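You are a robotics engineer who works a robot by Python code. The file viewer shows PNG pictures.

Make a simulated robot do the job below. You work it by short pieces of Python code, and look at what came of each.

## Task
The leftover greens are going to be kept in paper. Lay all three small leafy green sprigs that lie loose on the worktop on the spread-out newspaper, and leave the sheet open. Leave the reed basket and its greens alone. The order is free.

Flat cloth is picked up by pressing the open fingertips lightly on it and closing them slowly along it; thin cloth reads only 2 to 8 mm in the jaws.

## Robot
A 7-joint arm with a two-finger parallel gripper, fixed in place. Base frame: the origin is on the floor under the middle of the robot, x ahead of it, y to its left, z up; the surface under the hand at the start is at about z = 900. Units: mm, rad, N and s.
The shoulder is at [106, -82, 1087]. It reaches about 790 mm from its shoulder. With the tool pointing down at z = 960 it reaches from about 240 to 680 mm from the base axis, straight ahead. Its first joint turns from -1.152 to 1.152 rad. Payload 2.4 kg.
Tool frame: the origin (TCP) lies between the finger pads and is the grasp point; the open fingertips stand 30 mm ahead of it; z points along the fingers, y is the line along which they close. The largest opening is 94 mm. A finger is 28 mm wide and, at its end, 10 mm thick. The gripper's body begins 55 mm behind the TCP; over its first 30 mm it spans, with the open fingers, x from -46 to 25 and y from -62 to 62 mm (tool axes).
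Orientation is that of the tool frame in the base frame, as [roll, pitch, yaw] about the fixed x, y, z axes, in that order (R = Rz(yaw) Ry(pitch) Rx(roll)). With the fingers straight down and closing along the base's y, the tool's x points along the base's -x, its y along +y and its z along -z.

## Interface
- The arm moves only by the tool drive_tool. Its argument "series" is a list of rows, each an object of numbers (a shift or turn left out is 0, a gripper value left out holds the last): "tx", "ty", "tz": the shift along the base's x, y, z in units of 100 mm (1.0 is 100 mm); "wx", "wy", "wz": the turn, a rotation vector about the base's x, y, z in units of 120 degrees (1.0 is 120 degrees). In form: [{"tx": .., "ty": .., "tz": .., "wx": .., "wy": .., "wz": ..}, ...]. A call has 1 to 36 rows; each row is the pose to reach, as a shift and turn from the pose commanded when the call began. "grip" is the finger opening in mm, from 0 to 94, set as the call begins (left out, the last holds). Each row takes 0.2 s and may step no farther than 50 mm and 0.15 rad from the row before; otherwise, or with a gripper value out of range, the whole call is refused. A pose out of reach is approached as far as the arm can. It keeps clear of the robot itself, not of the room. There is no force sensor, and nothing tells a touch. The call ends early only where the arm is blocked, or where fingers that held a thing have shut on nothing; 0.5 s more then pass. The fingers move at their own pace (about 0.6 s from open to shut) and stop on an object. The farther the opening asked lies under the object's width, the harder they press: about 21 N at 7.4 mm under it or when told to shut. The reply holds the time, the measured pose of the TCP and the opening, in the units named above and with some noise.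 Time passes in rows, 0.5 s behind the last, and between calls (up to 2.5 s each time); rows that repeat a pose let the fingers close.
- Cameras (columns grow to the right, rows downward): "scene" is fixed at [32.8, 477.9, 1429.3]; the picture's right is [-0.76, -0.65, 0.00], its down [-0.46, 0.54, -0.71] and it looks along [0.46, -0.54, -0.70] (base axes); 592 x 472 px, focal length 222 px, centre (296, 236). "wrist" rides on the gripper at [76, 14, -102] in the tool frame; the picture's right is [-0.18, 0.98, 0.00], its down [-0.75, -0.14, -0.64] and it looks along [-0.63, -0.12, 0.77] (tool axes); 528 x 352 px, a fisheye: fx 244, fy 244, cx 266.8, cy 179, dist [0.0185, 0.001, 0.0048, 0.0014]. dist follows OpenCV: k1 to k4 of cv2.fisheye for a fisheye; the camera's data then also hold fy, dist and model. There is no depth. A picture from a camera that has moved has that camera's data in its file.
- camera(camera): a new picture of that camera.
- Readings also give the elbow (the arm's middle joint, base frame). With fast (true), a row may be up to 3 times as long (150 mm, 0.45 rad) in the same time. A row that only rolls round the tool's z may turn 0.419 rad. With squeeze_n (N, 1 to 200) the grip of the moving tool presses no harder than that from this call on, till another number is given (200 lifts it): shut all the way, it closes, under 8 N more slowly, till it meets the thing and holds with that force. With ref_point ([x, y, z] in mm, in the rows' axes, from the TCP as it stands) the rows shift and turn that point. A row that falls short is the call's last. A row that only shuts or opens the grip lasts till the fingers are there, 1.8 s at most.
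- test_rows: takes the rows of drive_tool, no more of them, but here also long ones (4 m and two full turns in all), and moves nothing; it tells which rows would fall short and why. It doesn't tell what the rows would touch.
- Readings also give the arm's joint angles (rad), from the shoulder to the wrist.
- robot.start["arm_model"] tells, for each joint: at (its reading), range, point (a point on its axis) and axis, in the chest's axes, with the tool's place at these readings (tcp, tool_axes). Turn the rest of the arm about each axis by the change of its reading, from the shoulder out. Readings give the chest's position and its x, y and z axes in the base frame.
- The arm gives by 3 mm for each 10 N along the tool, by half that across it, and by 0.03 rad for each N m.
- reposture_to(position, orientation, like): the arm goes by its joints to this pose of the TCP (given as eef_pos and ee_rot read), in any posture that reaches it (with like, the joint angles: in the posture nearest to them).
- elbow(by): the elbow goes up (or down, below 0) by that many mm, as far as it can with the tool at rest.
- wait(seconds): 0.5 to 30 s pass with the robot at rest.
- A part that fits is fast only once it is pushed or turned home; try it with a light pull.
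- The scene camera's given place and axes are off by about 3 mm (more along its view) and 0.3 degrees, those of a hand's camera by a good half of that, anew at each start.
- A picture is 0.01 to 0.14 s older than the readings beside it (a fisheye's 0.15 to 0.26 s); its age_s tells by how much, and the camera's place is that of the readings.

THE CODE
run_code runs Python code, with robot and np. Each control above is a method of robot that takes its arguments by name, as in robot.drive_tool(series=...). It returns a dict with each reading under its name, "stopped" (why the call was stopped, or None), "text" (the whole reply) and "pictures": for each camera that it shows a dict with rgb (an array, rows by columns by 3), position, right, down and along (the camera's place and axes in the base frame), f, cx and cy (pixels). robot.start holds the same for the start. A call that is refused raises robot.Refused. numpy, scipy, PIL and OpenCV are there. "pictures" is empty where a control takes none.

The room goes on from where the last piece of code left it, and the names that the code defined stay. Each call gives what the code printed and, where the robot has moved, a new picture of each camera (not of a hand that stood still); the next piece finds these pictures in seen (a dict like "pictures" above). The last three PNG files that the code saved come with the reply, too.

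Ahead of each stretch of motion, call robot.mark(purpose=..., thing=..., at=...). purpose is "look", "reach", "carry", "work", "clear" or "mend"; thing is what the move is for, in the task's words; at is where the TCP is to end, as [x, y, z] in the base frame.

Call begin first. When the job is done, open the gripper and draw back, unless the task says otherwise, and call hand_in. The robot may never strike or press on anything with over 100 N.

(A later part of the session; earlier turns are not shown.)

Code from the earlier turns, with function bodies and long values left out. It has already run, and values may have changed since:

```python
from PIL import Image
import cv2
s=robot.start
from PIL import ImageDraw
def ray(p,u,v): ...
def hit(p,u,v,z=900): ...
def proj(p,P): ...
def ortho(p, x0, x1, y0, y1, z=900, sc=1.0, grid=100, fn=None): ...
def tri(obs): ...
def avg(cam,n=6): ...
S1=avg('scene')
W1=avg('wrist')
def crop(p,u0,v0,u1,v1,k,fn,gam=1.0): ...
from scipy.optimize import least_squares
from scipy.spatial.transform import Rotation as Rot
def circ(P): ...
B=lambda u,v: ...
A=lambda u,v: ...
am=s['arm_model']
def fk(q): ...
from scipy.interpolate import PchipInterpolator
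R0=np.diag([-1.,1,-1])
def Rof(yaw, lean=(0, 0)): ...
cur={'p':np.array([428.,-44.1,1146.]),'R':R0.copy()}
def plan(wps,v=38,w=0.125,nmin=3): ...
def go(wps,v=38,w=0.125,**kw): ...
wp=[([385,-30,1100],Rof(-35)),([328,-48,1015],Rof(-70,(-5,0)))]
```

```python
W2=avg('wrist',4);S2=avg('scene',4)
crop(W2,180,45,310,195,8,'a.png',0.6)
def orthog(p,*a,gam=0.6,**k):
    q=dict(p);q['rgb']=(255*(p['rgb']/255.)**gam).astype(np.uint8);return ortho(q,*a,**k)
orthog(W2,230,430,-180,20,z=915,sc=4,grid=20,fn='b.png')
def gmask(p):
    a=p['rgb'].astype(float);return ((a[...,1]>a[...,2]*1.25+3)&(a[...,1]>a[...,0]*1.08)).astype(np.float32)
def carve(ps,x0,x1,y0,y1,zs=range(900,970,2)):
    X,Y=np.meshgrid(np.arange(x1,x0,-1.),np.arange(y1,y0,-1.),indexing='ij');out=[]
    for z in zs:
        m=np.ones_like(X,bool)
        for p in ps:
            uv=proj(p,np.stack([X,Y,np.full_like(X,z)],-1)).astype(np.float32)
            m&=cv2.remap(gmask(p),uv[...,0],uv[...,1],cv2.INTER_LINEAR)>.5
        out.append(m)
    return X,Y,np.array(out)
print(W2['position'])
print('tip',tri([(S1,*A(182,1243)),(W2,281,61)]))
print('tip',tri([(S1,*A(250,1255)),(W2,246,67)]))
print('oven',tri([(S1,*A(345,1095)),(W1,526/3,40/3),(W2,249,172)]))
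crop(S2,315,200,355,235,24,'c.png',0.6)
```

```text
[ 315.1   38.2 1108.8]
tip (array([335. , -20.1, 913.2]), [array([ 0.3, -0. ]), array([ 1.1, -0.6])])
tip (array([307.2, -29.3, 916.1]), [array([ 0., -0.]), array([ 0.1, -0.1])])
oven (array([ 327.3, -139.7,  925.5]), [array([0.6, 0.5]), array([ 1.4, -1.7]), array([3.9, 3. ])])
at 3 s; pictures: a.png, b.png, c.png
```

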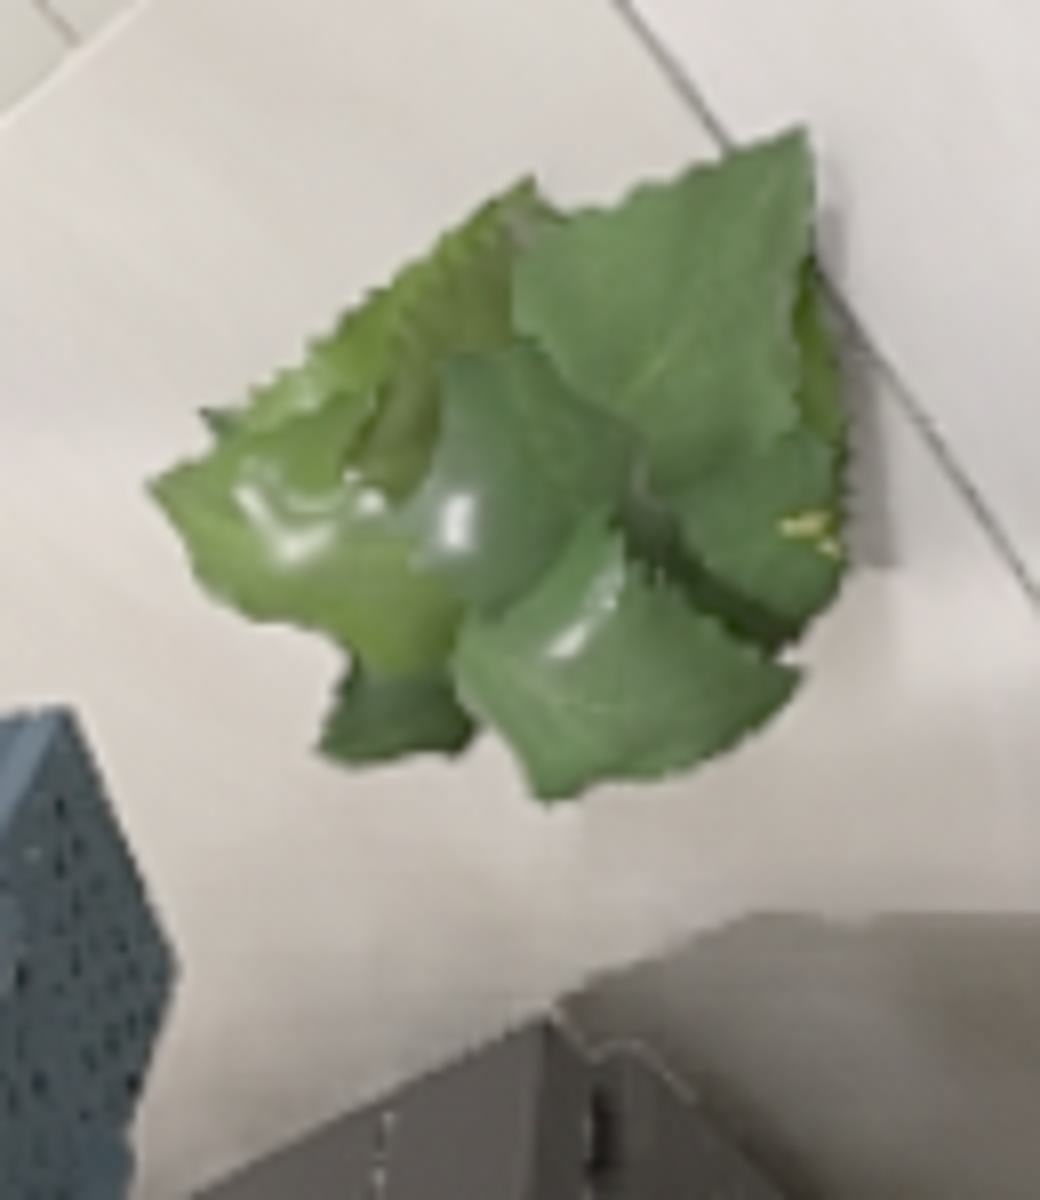

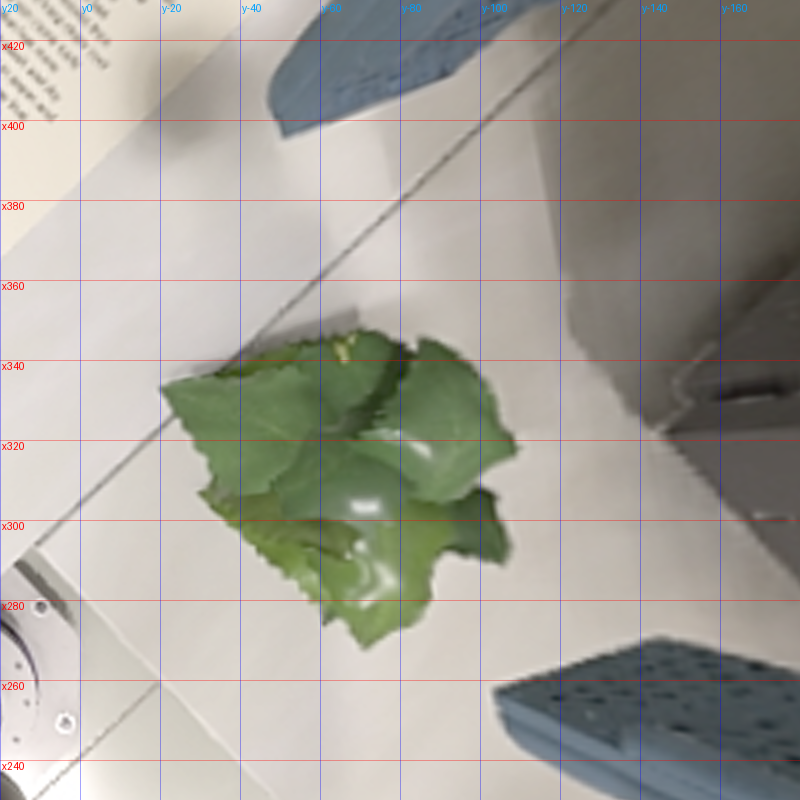

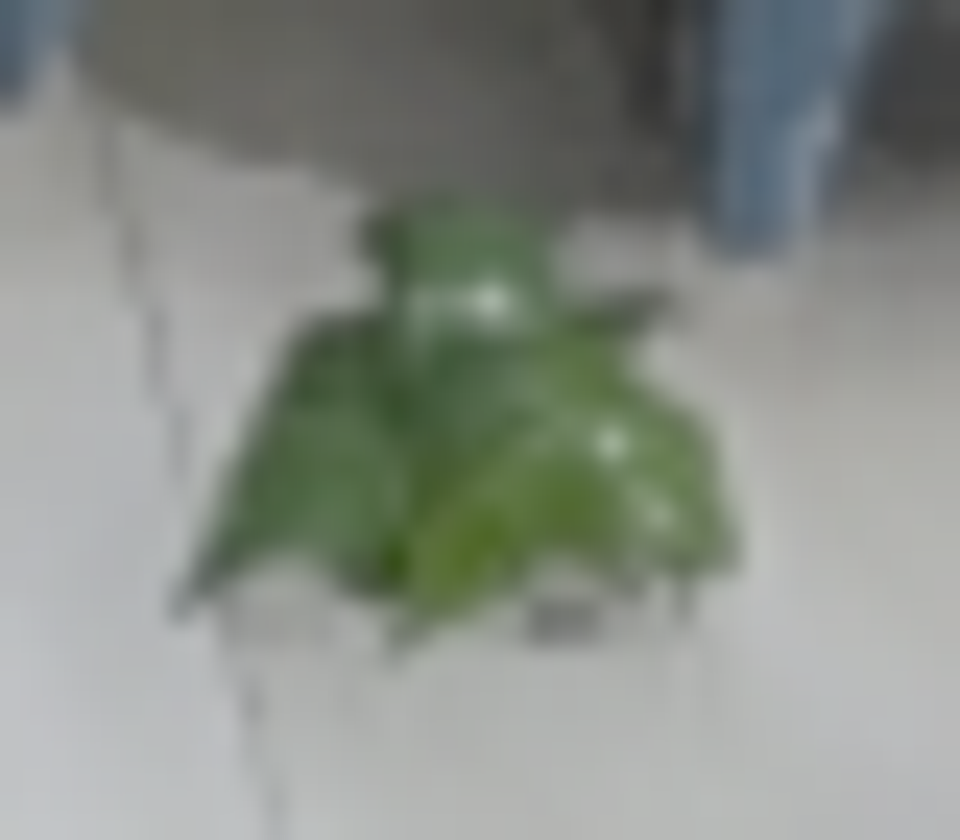

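```python
RA=Rof(-70,(-4,0))
wp=[([308,-55,985],RA),([306.5,-59,935],RA)]
t=robot.test_rows(series=plan(wp,v=22))['text'];print(t)
if 'every row' in t:
    robot.mark(purpose='reach',thing='leafy green sprig by the oven',at=[306.5,-59,935])
    r=go(wp,v=22)
```

```text
every row is in reach
6 rows; stopped: None
time_s: 4.4
eef_pos: [306.9, -58.5, 936.3]
ee_rot: [-3.116, 0.07, 1.92]
finger_gap: 94.1
joint angles: [0.86, -1.121, 0.358, 2.503, -0.234, 0.307, 1.707]
elbow: [209.5, -68.1, 1383.5]
joints allow a turn about the tool's z of: [1.222, -4.712]
at 4 s; pictures: scene, wrist
```

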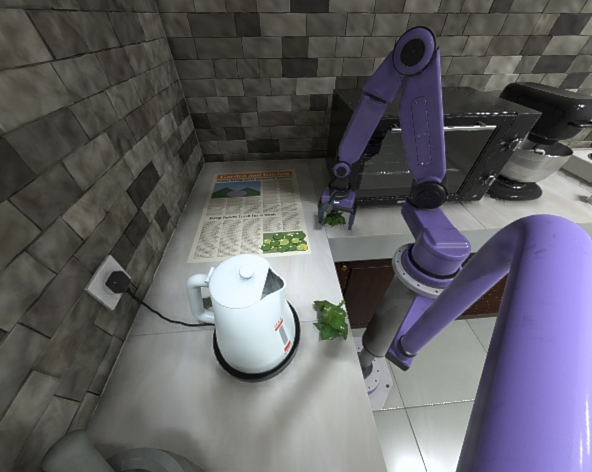

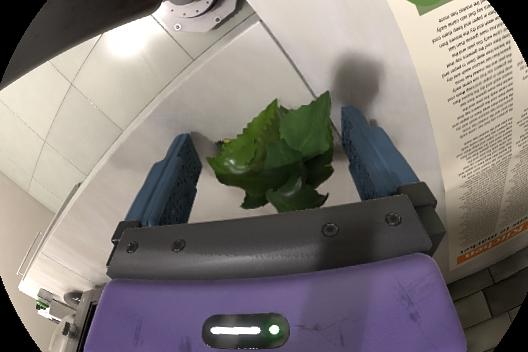

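```python
W3=seen['wrist']
r=robot.drive_tool(series=[{'tx':0}],grip=0,squeeze_n=5)
print(r['text'])
```

```text
time_s: 5.9
eef_pos: [307.0, -58.4, 936.3]
ee_rot: [-3.116, 0.07, 1.92]
finger_gap: 78.1
joint angles: [0.859, -1.119, 0.358, 2.505, -0.234, 0.307, 1.707]
elbow: [209.5, -68.1, 1383.5]
joints allow a turn about the tool's z of: [1.222, -4.712]
chest position: [0.5, -0.2, 1120.0]
chest axes: [[1.0, 0.0, 0.0], [0.0, 1.0, 0.0], [0.0, 0.0, 1.0]]
at 6 s; pictures: scene, wrist
```

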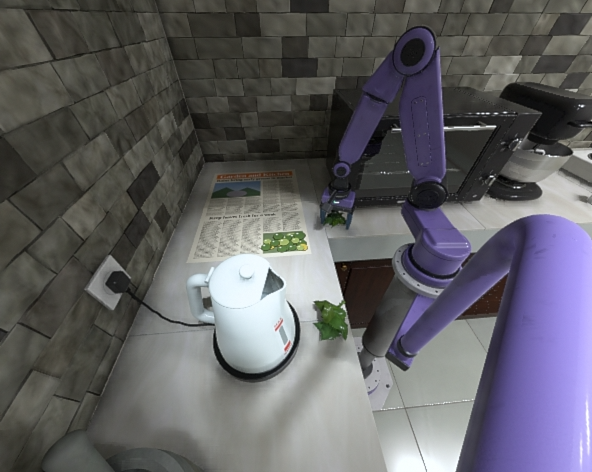

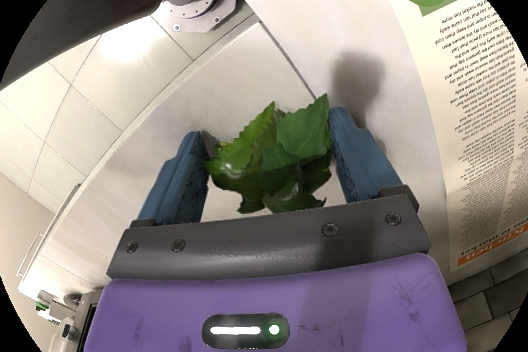

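```python
Rz=lambda a:Rot.from_euler('z',a,degrees=True).as_matrix()
RA2=Rz(45)@RA
wp=[([315,-48,985],RA),([380,-10,1015],Rz(5)@RA),([530,0,1010],Rz(38)@RA),([587,0,975],RA2),([590,0,937.5],RA2)]
t=robot.test_rows(series=plan(wp,v=30))['text'];print(t)
if 'every row' in t:
    robot.mark(purpose='carry',thing='leafy green sprig to the newspaper',at=[590,0,937.5])
    r=go(wp,v=30)
```

```text
every row is in reach
16 rows; stopped: None
time_s: 9.4
eef_pos: [590.4, 0.5, 937.5]
ee_rot: [-3.114, 0.062, 2.709]
finger_gap: 77.5
joint angles: [0.564, -0.737, 0.906, 1.323, -0.075, 0.878, 0.653]
elbow: [356.0, -32.5, 1275.4]
joints allow a turn about the tool's z of: [2.443, -3.665]
at 9 s; pictures: scene, wrist
```

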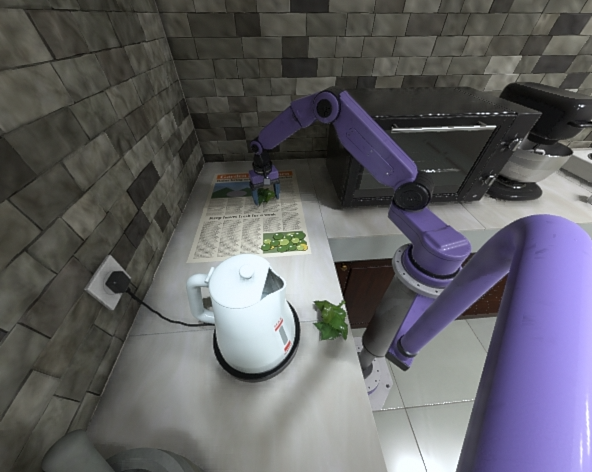

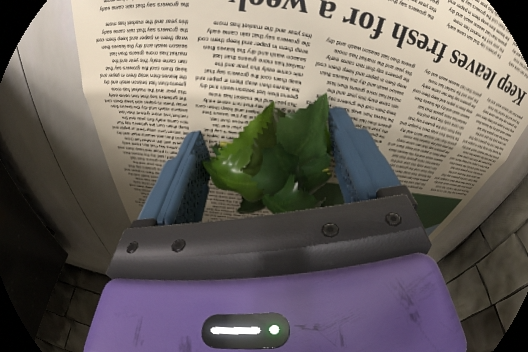

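```python
robot.mark(purpose='clear',thing='leafy green sprig on the newspaper',at=[590,0,937.5])
r=robot.drive_tool(series=[{'tx':0}],grip=94);print(r['finger_gap'])
wp=[([589,3,995],RA2),([555,70,1030],Rof(-5,(-2,-2))),([425,282,1020],Rof(65))]
t=robot.test_rows(series=plan(wp))['text'];print(t)
if 'every row' in t and r['finger_gap']>90:
    robot.mark(purpose='reach',thing='leafy green sprig behind the kettle',at=[425,282,1020])
    r=go(wp)
    W4=avg('wrist',4)
    orthog(W4,320,520,200,400,z=920,sc=4,grid=20,fn='b.png',gam=.8)
    crop(W4,0,0,528,352,3,'a.png',0.8)
```

```text
93.7
every row is in reach
17 rows; stopped: None
time_s: 14.1
eef_pos: [425.2, 281.5, 1020.2]
ee_rot: [-3.139, 0.0, -2.005]
finger_gap: 93.7
joint angles: [0.36, -1.194, 0.663, 1.447, -0.002, 1.031, -0.302]
elbow: [260.9, 102.5, 1332.1]
joints allow a turn about the tool's z of: [3.316, -2.618]
at 14 s; pictures: scene, wrist, b.png, a.png
```

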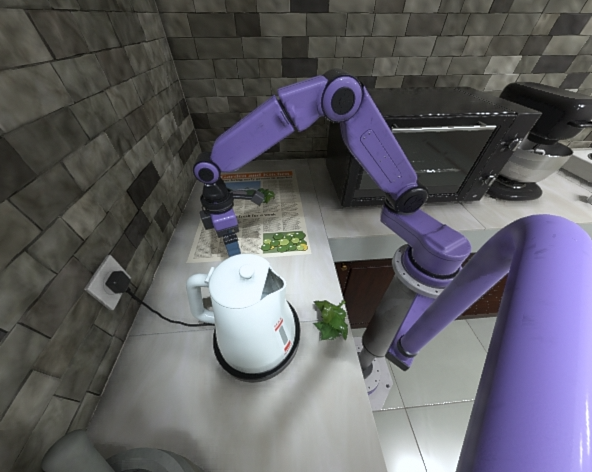

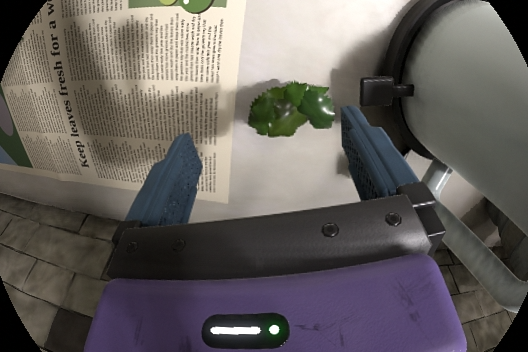

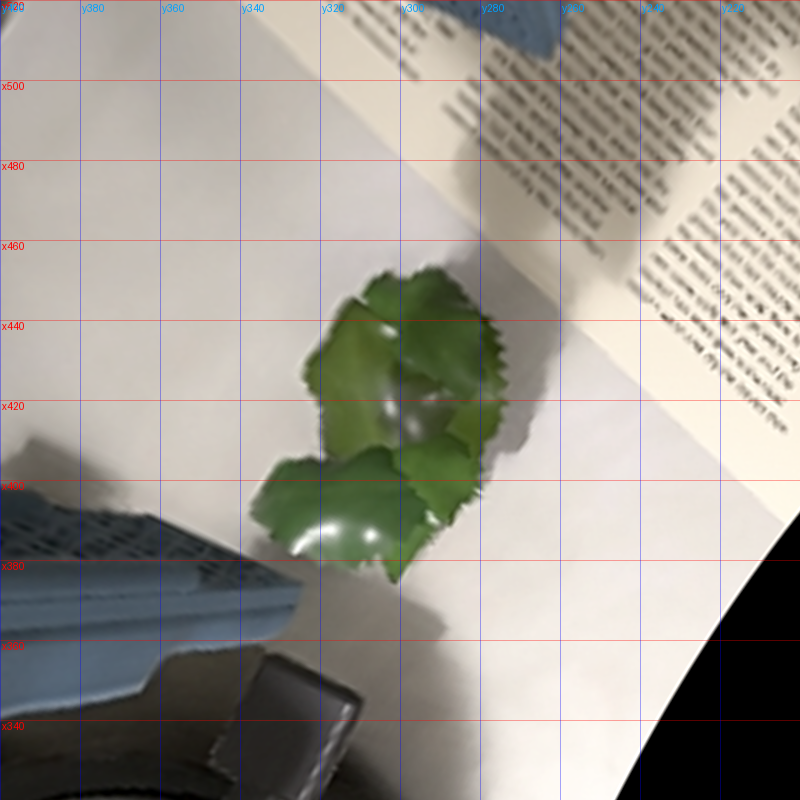

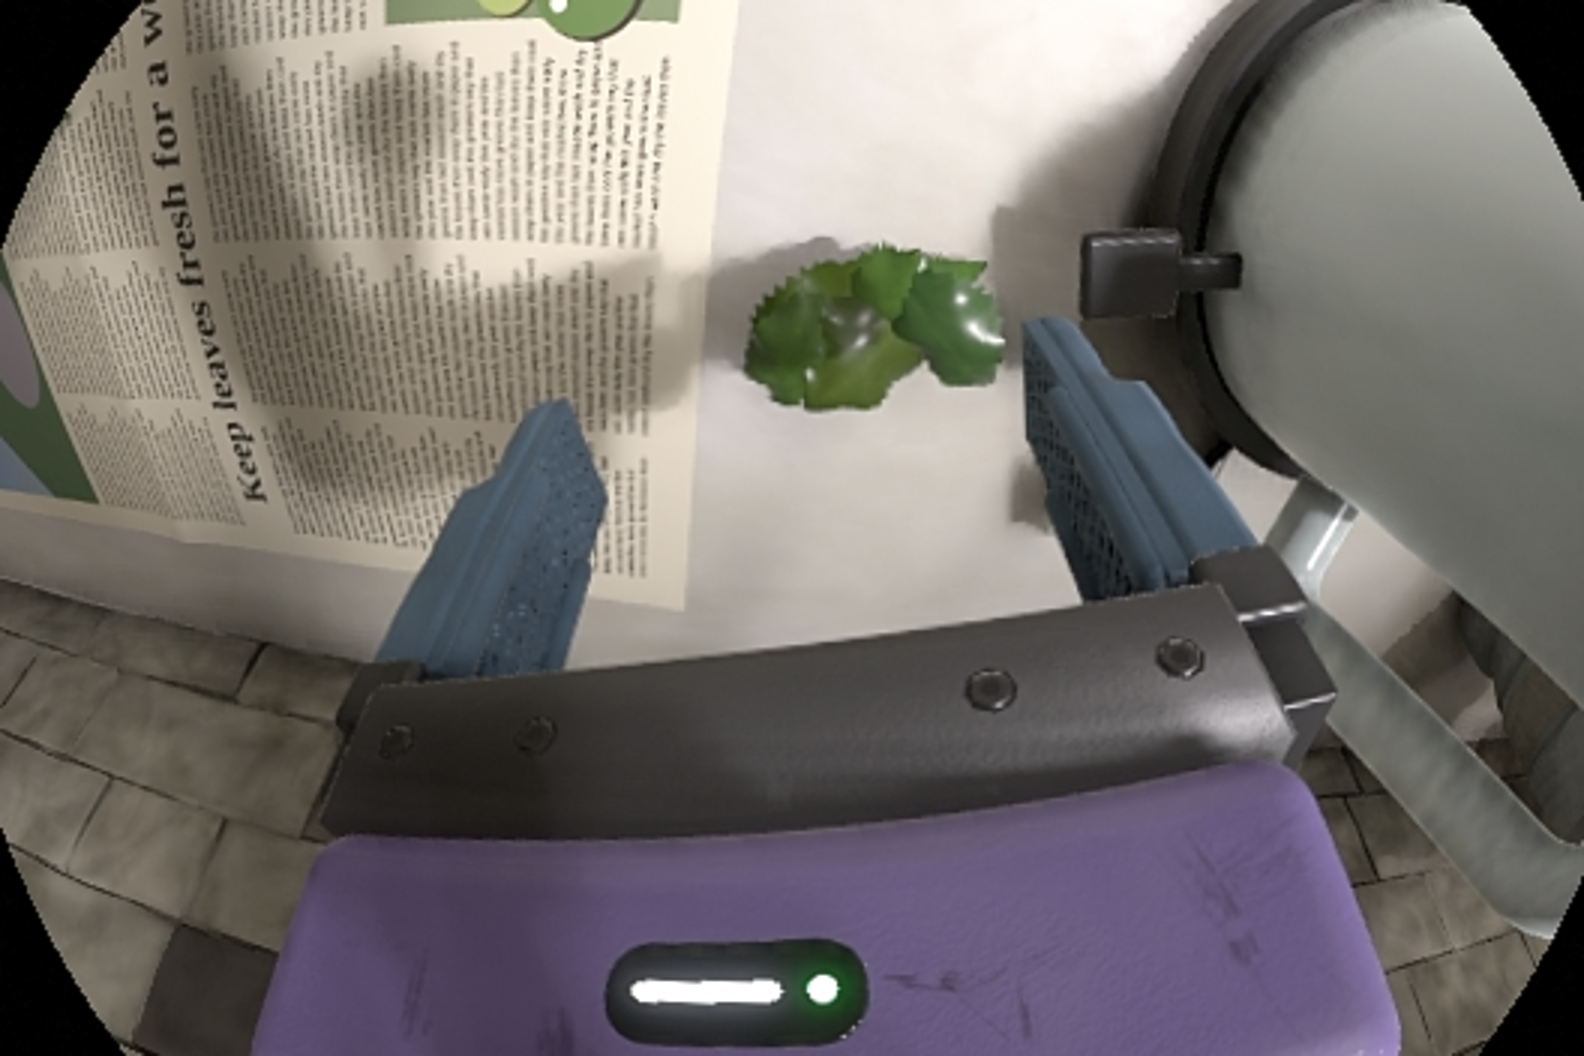

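```python
RC=Rof(160)
wp=[([418,295,1000],Rof(135)),([414.5,300,972],RC),([414,300,935],RC)]
t=robot.test_rows(series=plan(wp,v=22,w=.14))['text'];print(t)
if 'every row' in t:
    robot.mark(purpose='reach',thing='leafy green sprig behind the kettle',at=[414,300,935])
    r=go(wp,v=22,w=.14)
```

```text
every row is in reach
16 rows; stopped: None
time_s: 17.7
eef_pos: [414.1, 299.2, 935.2]
ee_rot: [3.138, -0.001, -0.353]
finger_gap: 93.7
joint angles: [0.389, -1.269, 0.853, 1.442, -0.002, 0.85, -1.908]
elbow: [273.0, 132.9, 1292.3]
joints allow a turn about the tool's z of: [4.887, -1.047]
at 18 s; pictures: scene, wrist
```

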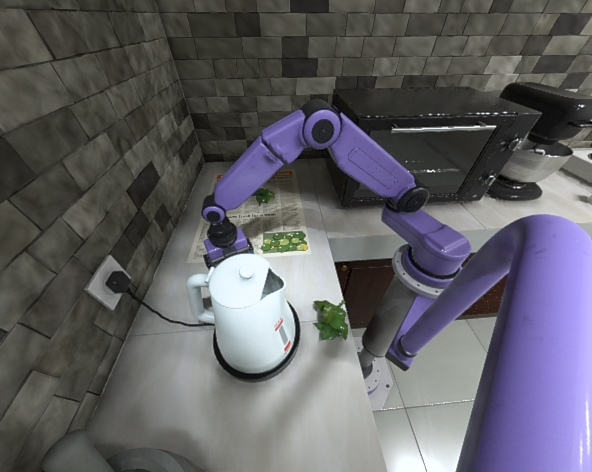

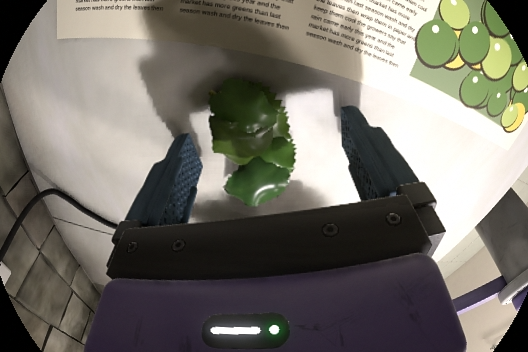

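```python
r=robot.drive_tool(series=[{'tx':0}],grip=0,squeeze_n=5)
print(r['text'])
```

```text
time_s: 21.3
eef_pos: [414.1, 299.1, 935.2]
ee_rot: [3.139, 0.0, -0.352]
finger_gap: 50.3
joint angles: [0.389, -1.269, 0.852, 1.443, -0.002, 0.848, -1.909]
elbow: [273.0, 132.9, 1292.3]
joints allow a turn about the tool's z of: [4.887, -1.047]
chest position: [0.5, -0.2, 1120.0]
chest axes: [[1.0, 0.0, 0.0], [0.0, 1.0, 0.0], [0.0, 0.0, 1.0]]
at 21 s; pictures: scene, wrist
```

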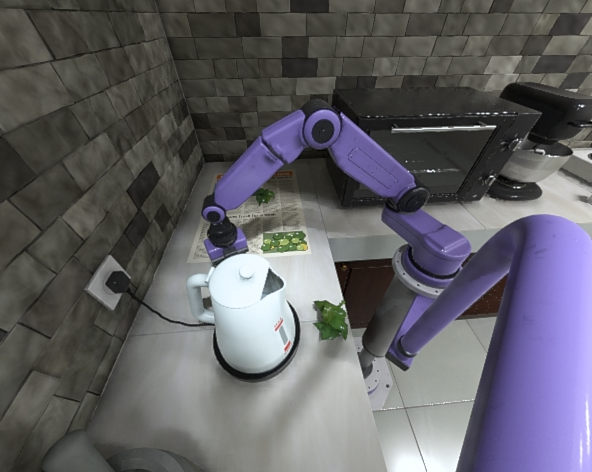

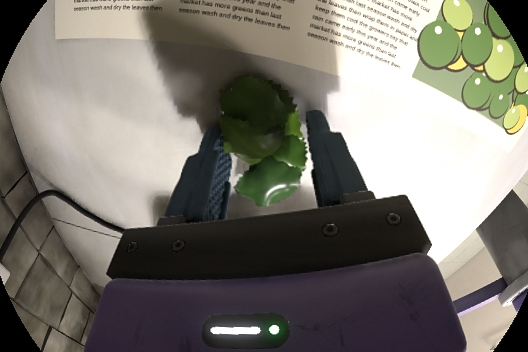

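```python
RC2=Rof(130)
wp=[([420,296,975],RC),([495,232,1000],Rof(145)),([576,163,972],RC2),([580,160,937],RC2)]
t=robot.test_rows(series=plan(wp,v=28))['text'];print(t)
if 'every row' in t:
    robot.mark(purpose='carry',thing='leafy green sprig to the newspaper',at=[580,160,937])
    r=go(wp,v=28)
```

```text
every row is in reach
13 rows; stopped: None
time_s: 24.4
eef_pos: [579.6, 160.5, 938.7]
ee_rot: [-3.139, -0.004, -0.869]
finger_gap: 50.3
joint angles: [0.426, -0.867, 1.014, 1.096, -0.003, 1.03, -1.829]
elbow: [357.0, 55.3, 1249.5]
joints allow a turn about the tool's z of: [4.887, -1.222]
at 24 s; pictures: scene, wrist
```

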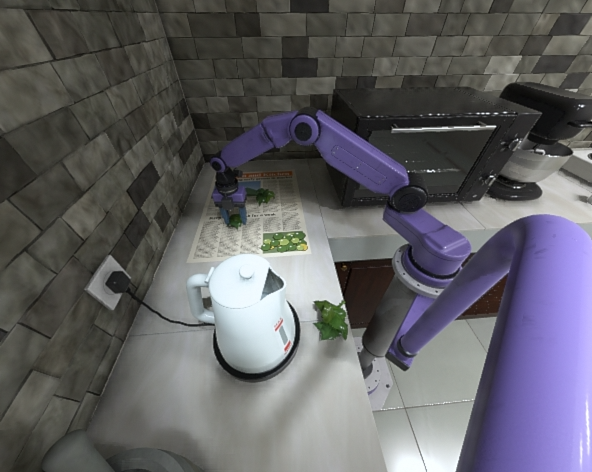

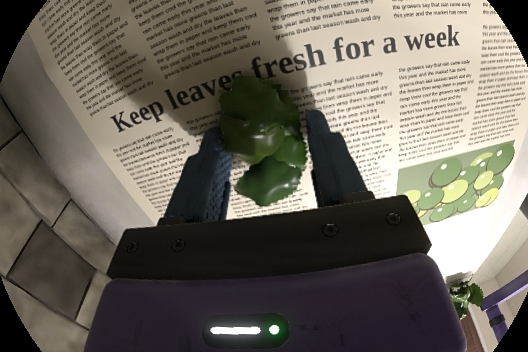

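```python
robot.mark(purpose='clear',thing='leafy green sprig on the newspaper',at=[580,160,937])
r=robot.drive_tool(series=[{'tx':0}],grip=94);print(r['finger_gap'])
W5=robot.camera(camera='wrist')['pictures']['wrist']
RB=Rof(125)
wp=[([578,160,988],RC2),([510,155,1020],RC2),([260,168,1020],RB),([130,228,1010],RB)]
t=robot.test_rows(series=plan(wp))['text'];print(t)
if 'every row' in t and r['finger_gap']>90:
    robot.mark(purpose='reach',thing='leafy green sprig at the worktop edge',at=[130,228,1010])
    r=go(wp)
    W6=avg('wrist',4)
    orthog(W6,20,220,140,340,z=920,sc=4,grid=20,fn='b.png',gam=.8)
    orthog(S1,20,220,140,340,z=920,sc=4,grid=20,fn='c.png',gam=.8)
    crop(W6,0,0,528,352,3,'a.png',0.8)
```

```text
94.0
every row is in reach
16 rows; stopped: None
time_s: 28.9
eef_pos: [129.5, 228.8, 1009.5]
ee_rot: [-3.14, 0.0, -0.956]
finger_gap: 94.0
joint angles: [0.374, -1.93, 0.209, 2.248, -0.002, 0.684, -0.627]
elbow: [127.0, 35.3, 1399.4]
joints allow a turn about the tool's z of: [3.665, -2.269]
at 29 s; pictures: scene, wrist, b.png, c.png, a.png
```

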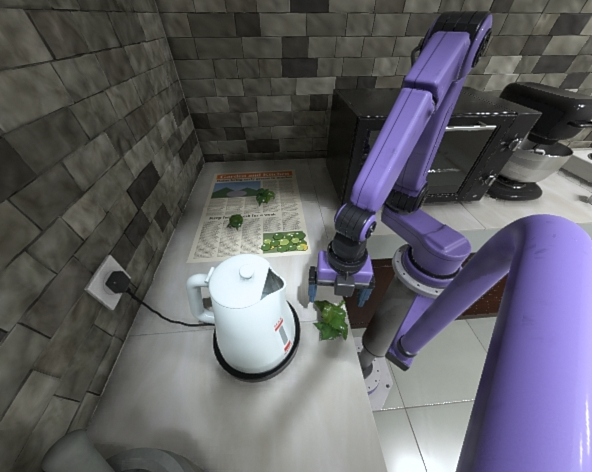

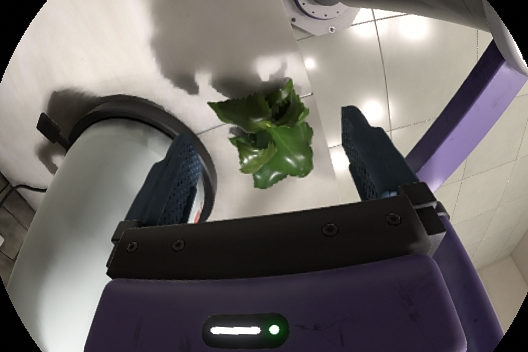

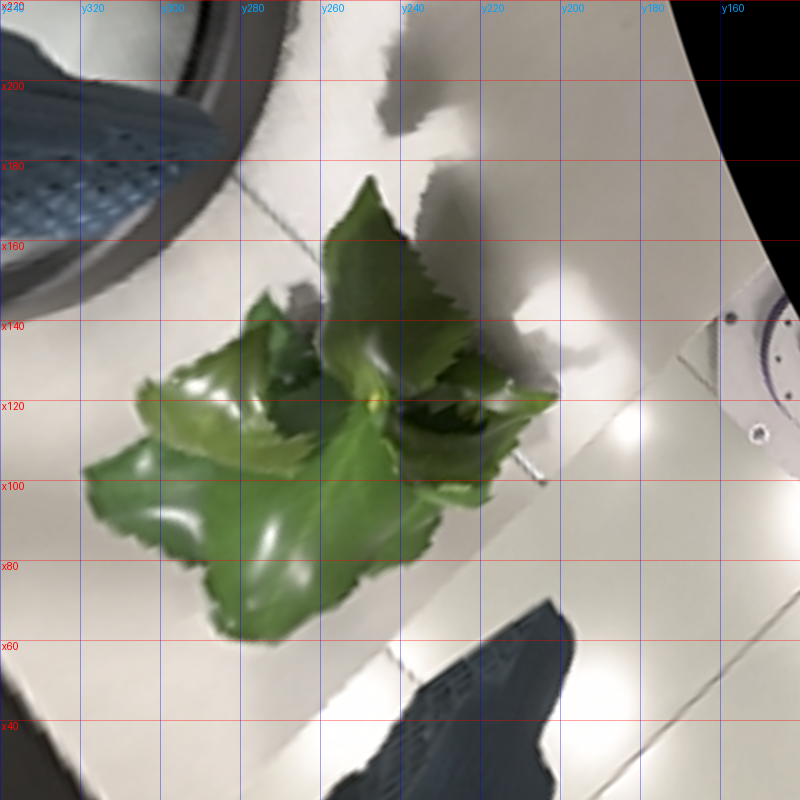

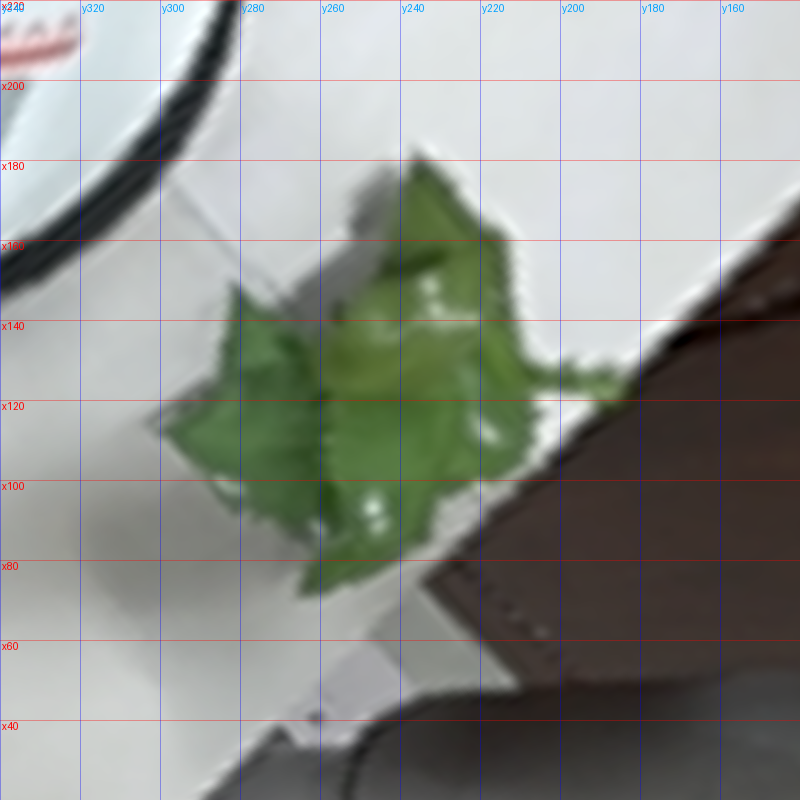

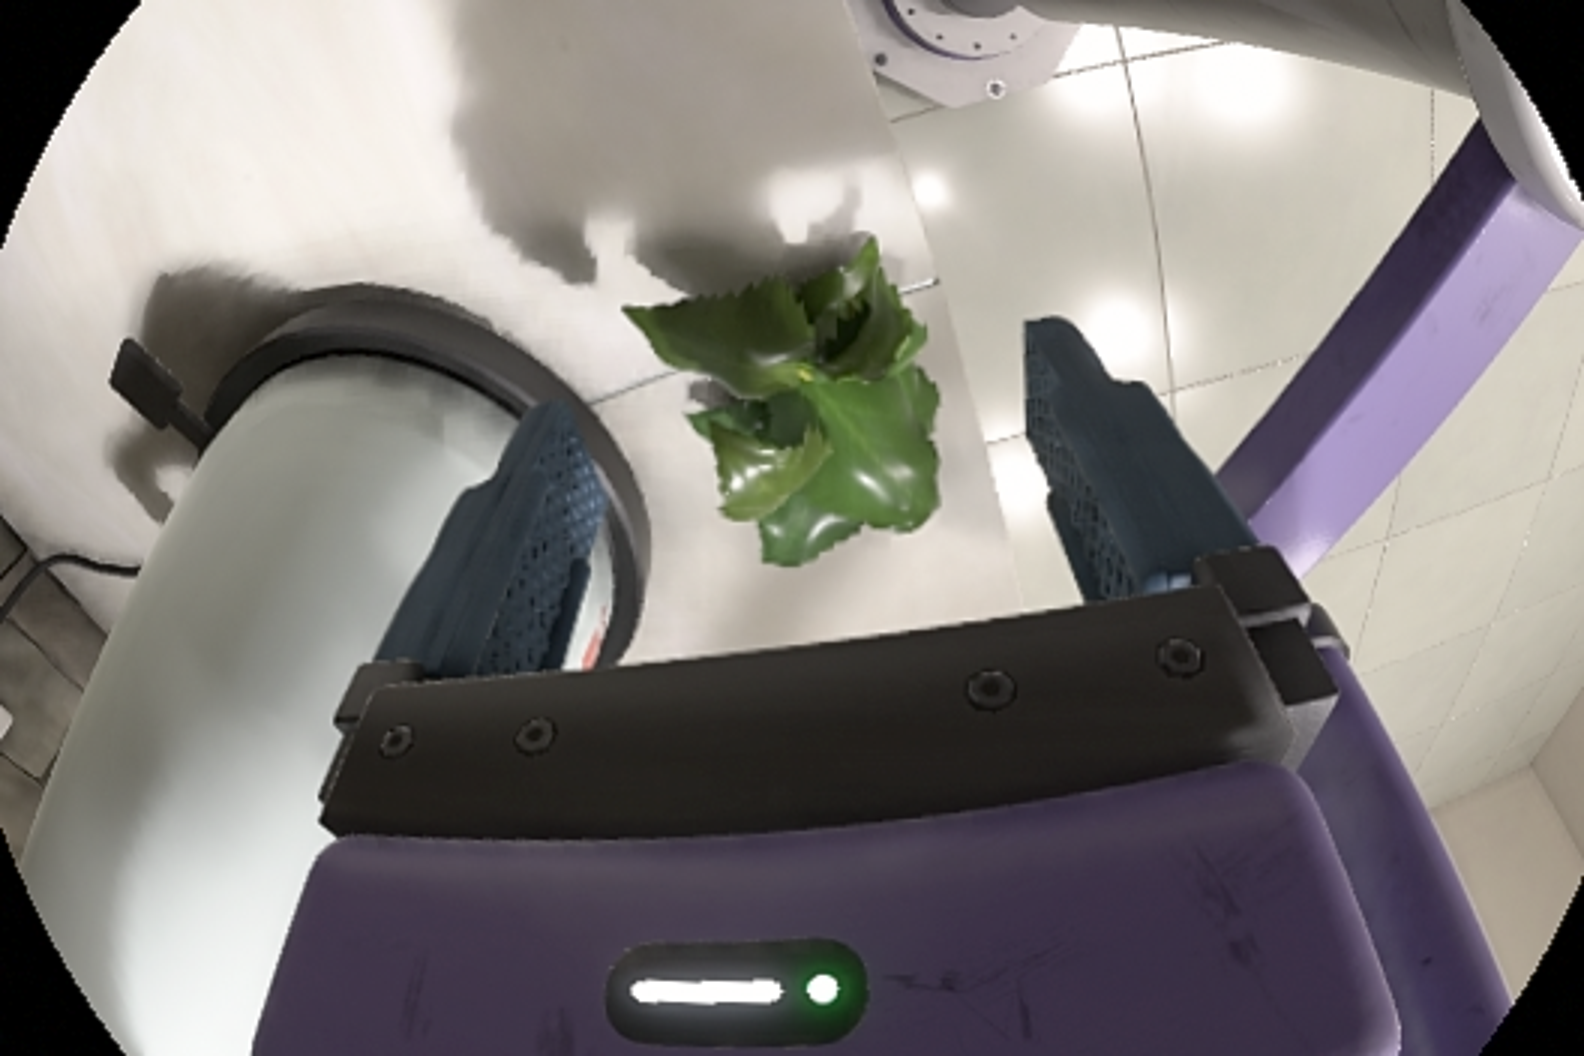

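```python
C=lambda u,v:(u/3-.33,v/3-.33)
print('tip1',tri([(S1,*B(1148,492)),(W6,*C(624,308))]))
print('stem',tri([(S1,*B(1392,485)),(W6,*C(873,237))]))
print('tip2',tri([(S1,*B(1148,668)),(W6,*C(688,415))]))
print('tip3',tri([(S1,*B(1210,800)),(W6,*C(764,562))]))
print('tip4',tri([(S1,*B(1405,800)),(W6,*C(938,500))]))
print('seam edge',tri([(S1,*B(1425,640)),(W6,*C(939,282))]))
zs=list(range(900,1000,2))
X,Y,V=carve([S1,W6],20,220,140,340,zs)
Hm=np.where(V.any(0),(V*np.array(zs)[:,None,None]).max(0),890)
print(Hm.max(),X[V.any(0)].mean(),Y[V.any(0)].mean(),(V*X).sum()/V.sum(),(V*Y).sum()/V.sum())
im=cv2.applyColorMap(((Hm-890)*2.3).astype(np.uint8),cv2.COLORMAP_JET)[...,::-1]
im=Image.fromarray(im).resize((800,800),Image.NEAREST);d=ImageDraw.Draw(im)
def fingers(c,R,gap=94):
    return [[np.array(c)+R@np.array([x,sg*y,0]) for x,y in [(-14,gap/2),(14,gap/2),(14,gap/2+10),(-14,gap/2+10)]] for sg in (1,-1)]
for F in fingers([120,252,935],RB): d.polygon([((340-p[1])*4,(220-p[0])*4) for p in F],outline='white')
im.save('a.png')
crop(W5,430,260,500,330,12,'b.png',.7)
```

```text
tip1 (array([176.4, 242. , 932.6]), [array([0.7, 0.4]), array([-2.5, -0.2])])
stem (array([123.1, 195.8, 938.3]), [array([-0.7, -0.1]), array([2.4, 0.1])])
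tip2 (array([147.6, 278.2, 913.3]), [array([0.7, 0.4]), array([-2. , -0.1])])
tip3 (array([108.5, 305.2, 936.9]), [array([0.5, 0.2]), array([-1.3, -0. ])])
tip4 (array([ 67.7, 266.3, 928.2]), [array([1.5, 0.2]), array([-3.4, -0. ])])
seam edge (array([ 92.3, 210. , 898.3]), [array([0.4, 0. ]), array([-1.1,  0. ])])
998 116.15220171752239 251.08843413118947 115.54678825706489 250.44575479095442
at 29 s; pictures: a.png, b.png
```

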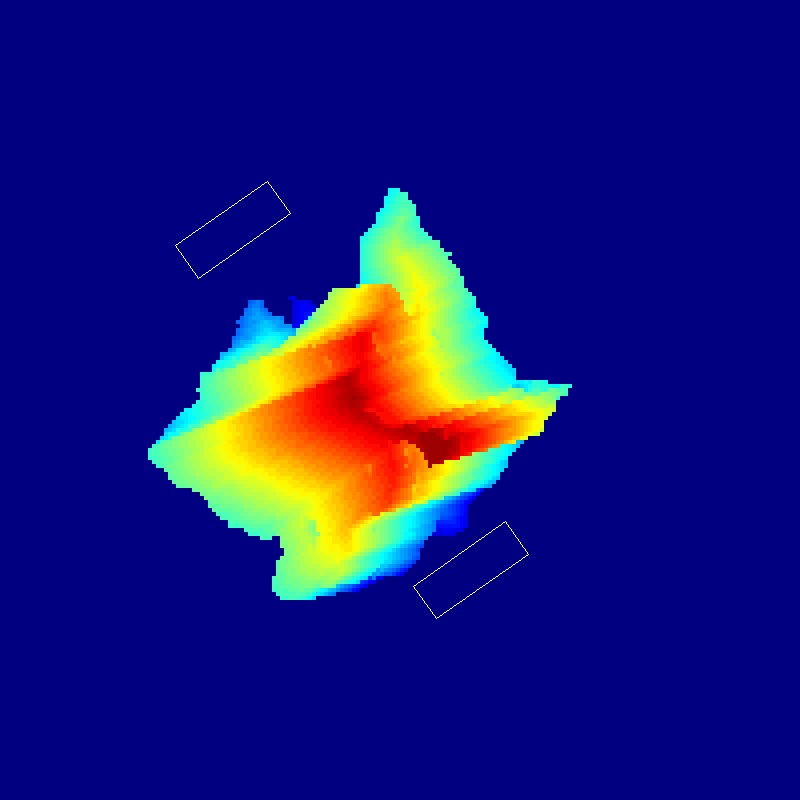

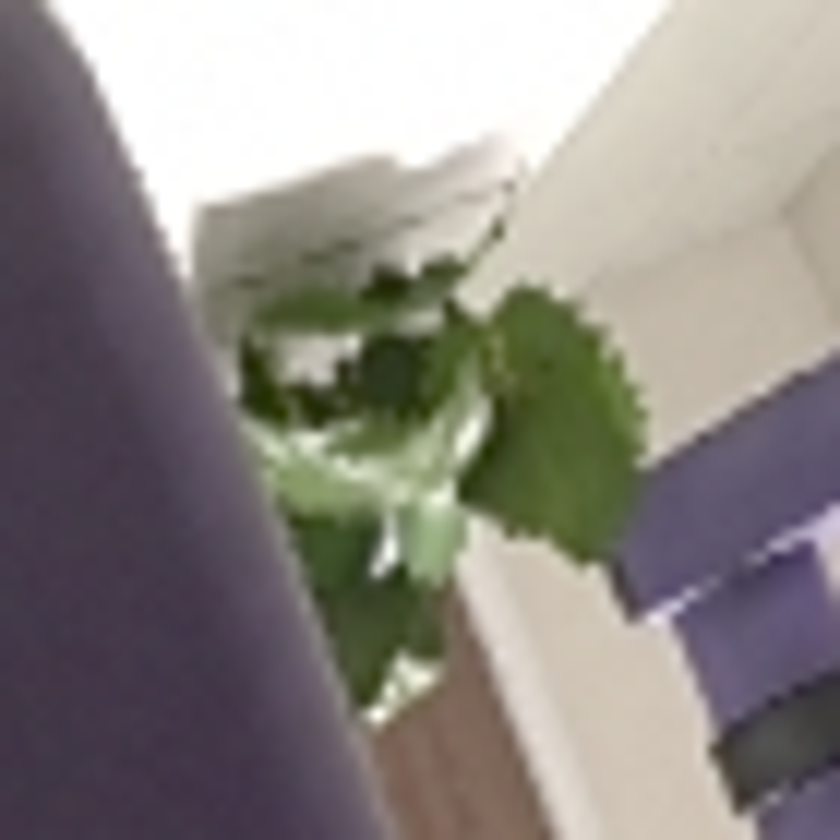

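```python
wp=[([120,250,993],RB),([119,252,970],RB),([119,252,936],RB)]
t=robot.test_rows(series=plan(wp,v=18))['text'];print(t)
if 'every row' in t:
    robot.mark(purpose='reach',thing='leafy green sprig at the worktop edge',at=[119,252,936])
    r=go(wp,v=18)
```

```text
every row is in reach
7 rows; stopped: None
time_s: 30.7
eef_pos: [119.1, 252.2, 937.5]
ee_rot: [-3.14, 0.001, -0.956]
finger_gap: 94.0
joint angles: [0.319, -1.918, 0.475, 2.232, 0.0, 0.433, -0.586]
elbow: [120.7, 115.6, 1365.9]
joints allow a turn about the tool's z of: [3.665, -2.443]
at 31 s; pictures: scene, wrist
```

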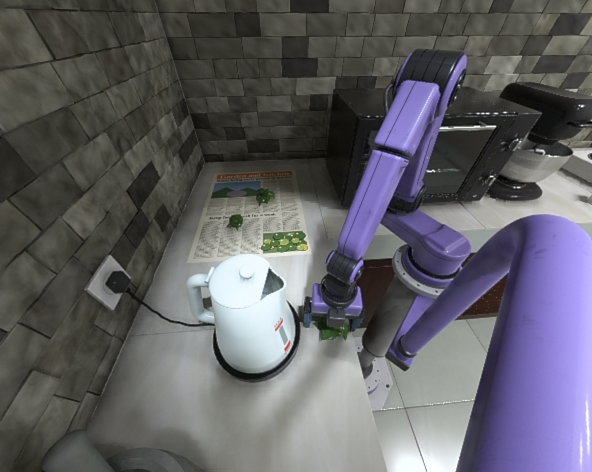

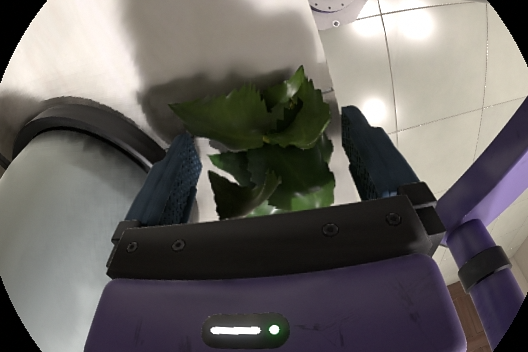

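```python
r=robot.drive_tool(series=[{'tx':0}],grip=0,squeeze_n=5)
print(r['text'])
```

```text
time_s: 32.3
eef_pos: [119.1, 252.1, 937.3]
ee_rot: [-3.14, 0.001, -0.956]
finger_gap: 81.1
joint angles: [0.319, -1.918, 0.475, 2.232, 0.0, 0.433, -0.586]
elbow: [120.7, 115.6, 1365.9]
joints allow a turn about the tool's z of: [3.665, -2.443]
chest position: [0.5, -0.2, 1120.0]
chest axes: [[1.0, 0.0, 0.0], [0.0, 1.0, 0.0], [0.0, 0.0, 1.0]]
at 32 s; pictures: scene, wrist
```

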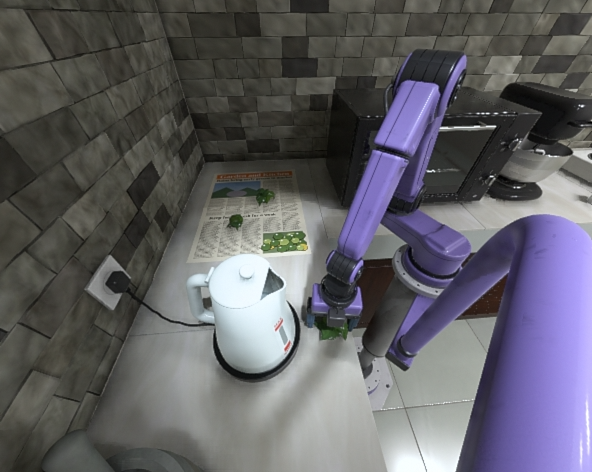

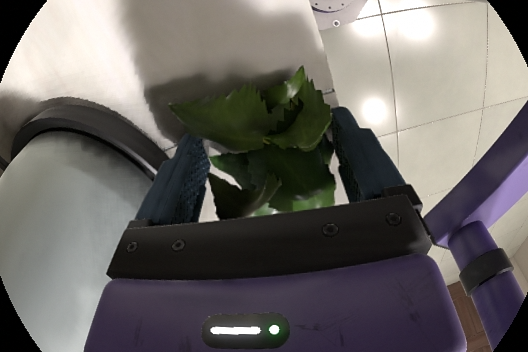

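```python
RB2=Rof(112)
wp=[([123,248,966],RB),([190,190,988],RB),([340,122,992],Rof(119)),([468,85,972],RB2),([473,83,937.5],RB2)]
t=robot.test_rows(series=plan(wp,v=26))['text'];print(t)
if 'every row' in t:
    robot.mark(purpose='carry',thing='leafy green sprig to the newspaper',at=[473,83,937.5])
    r=go(wp,v=26)
```

```text
every row is in reach
20 rows; stopped: None
time_s: 36.8
eef_pos: [473.3, 83.4, 936.7]
ee_rot: [-3.14, 0.0, -1.186]
finger_gap: 81.0
joint angles: [0.674, -1.1, 0.709, 1.73, 0.002, 0.702, -1.532]
elbow: [294.6, 0.2, 1325.0]
joints allow a turn about the tool's z of: [4.538, -1.396]
at 37 s; pictures: scene, wrist
```

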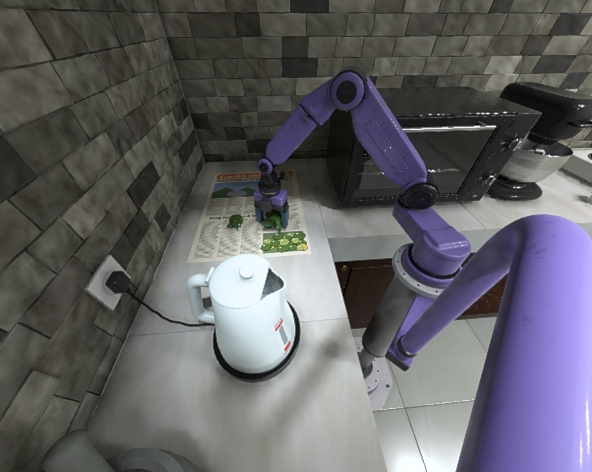

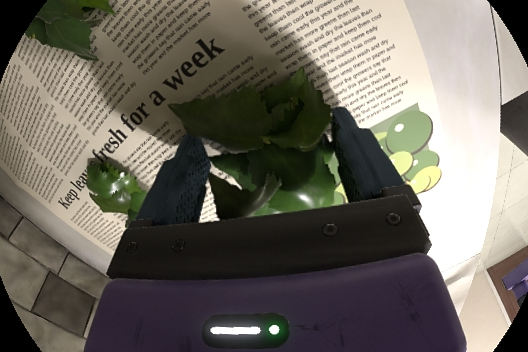

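```python
robot.mark(purpose='clear',thing='leafy green sprigs on the newspaper',at=[465,75,1130])
r=robot.drive_tool(series=[{'tx':0}],grip=94);print(r['finger_gap'])
if r['finger_gap']>90:
    r=go([([473,83,1020],RB2),([465,75,1130],RB2)],v=32)
    S9=avg('scene',4)
    ortho(S9,-100,1000,-500,700,sc=1.0,fn='a.png');crop(S9,0,0,592,472,3,'b.png',.8)
```

```text
93.8
8 rows; stopped: None
time_s: 39.6
eef_pos: [464.2, 75.0, 1132.1]
ee_rot: [-3.14, 0.0, -1.185]
finger_gap: 93.8
joint angles: [0.593, -0.995, 0.332, 1.55, 0.0, 1.257, -1.555]
elbow: [220.3, -26.8, 1384.1]
joints allow a turn about the tool's z of: [4.712, -1.396]
at 40 s; pictures: scene, wrist, a.png, b.png
```

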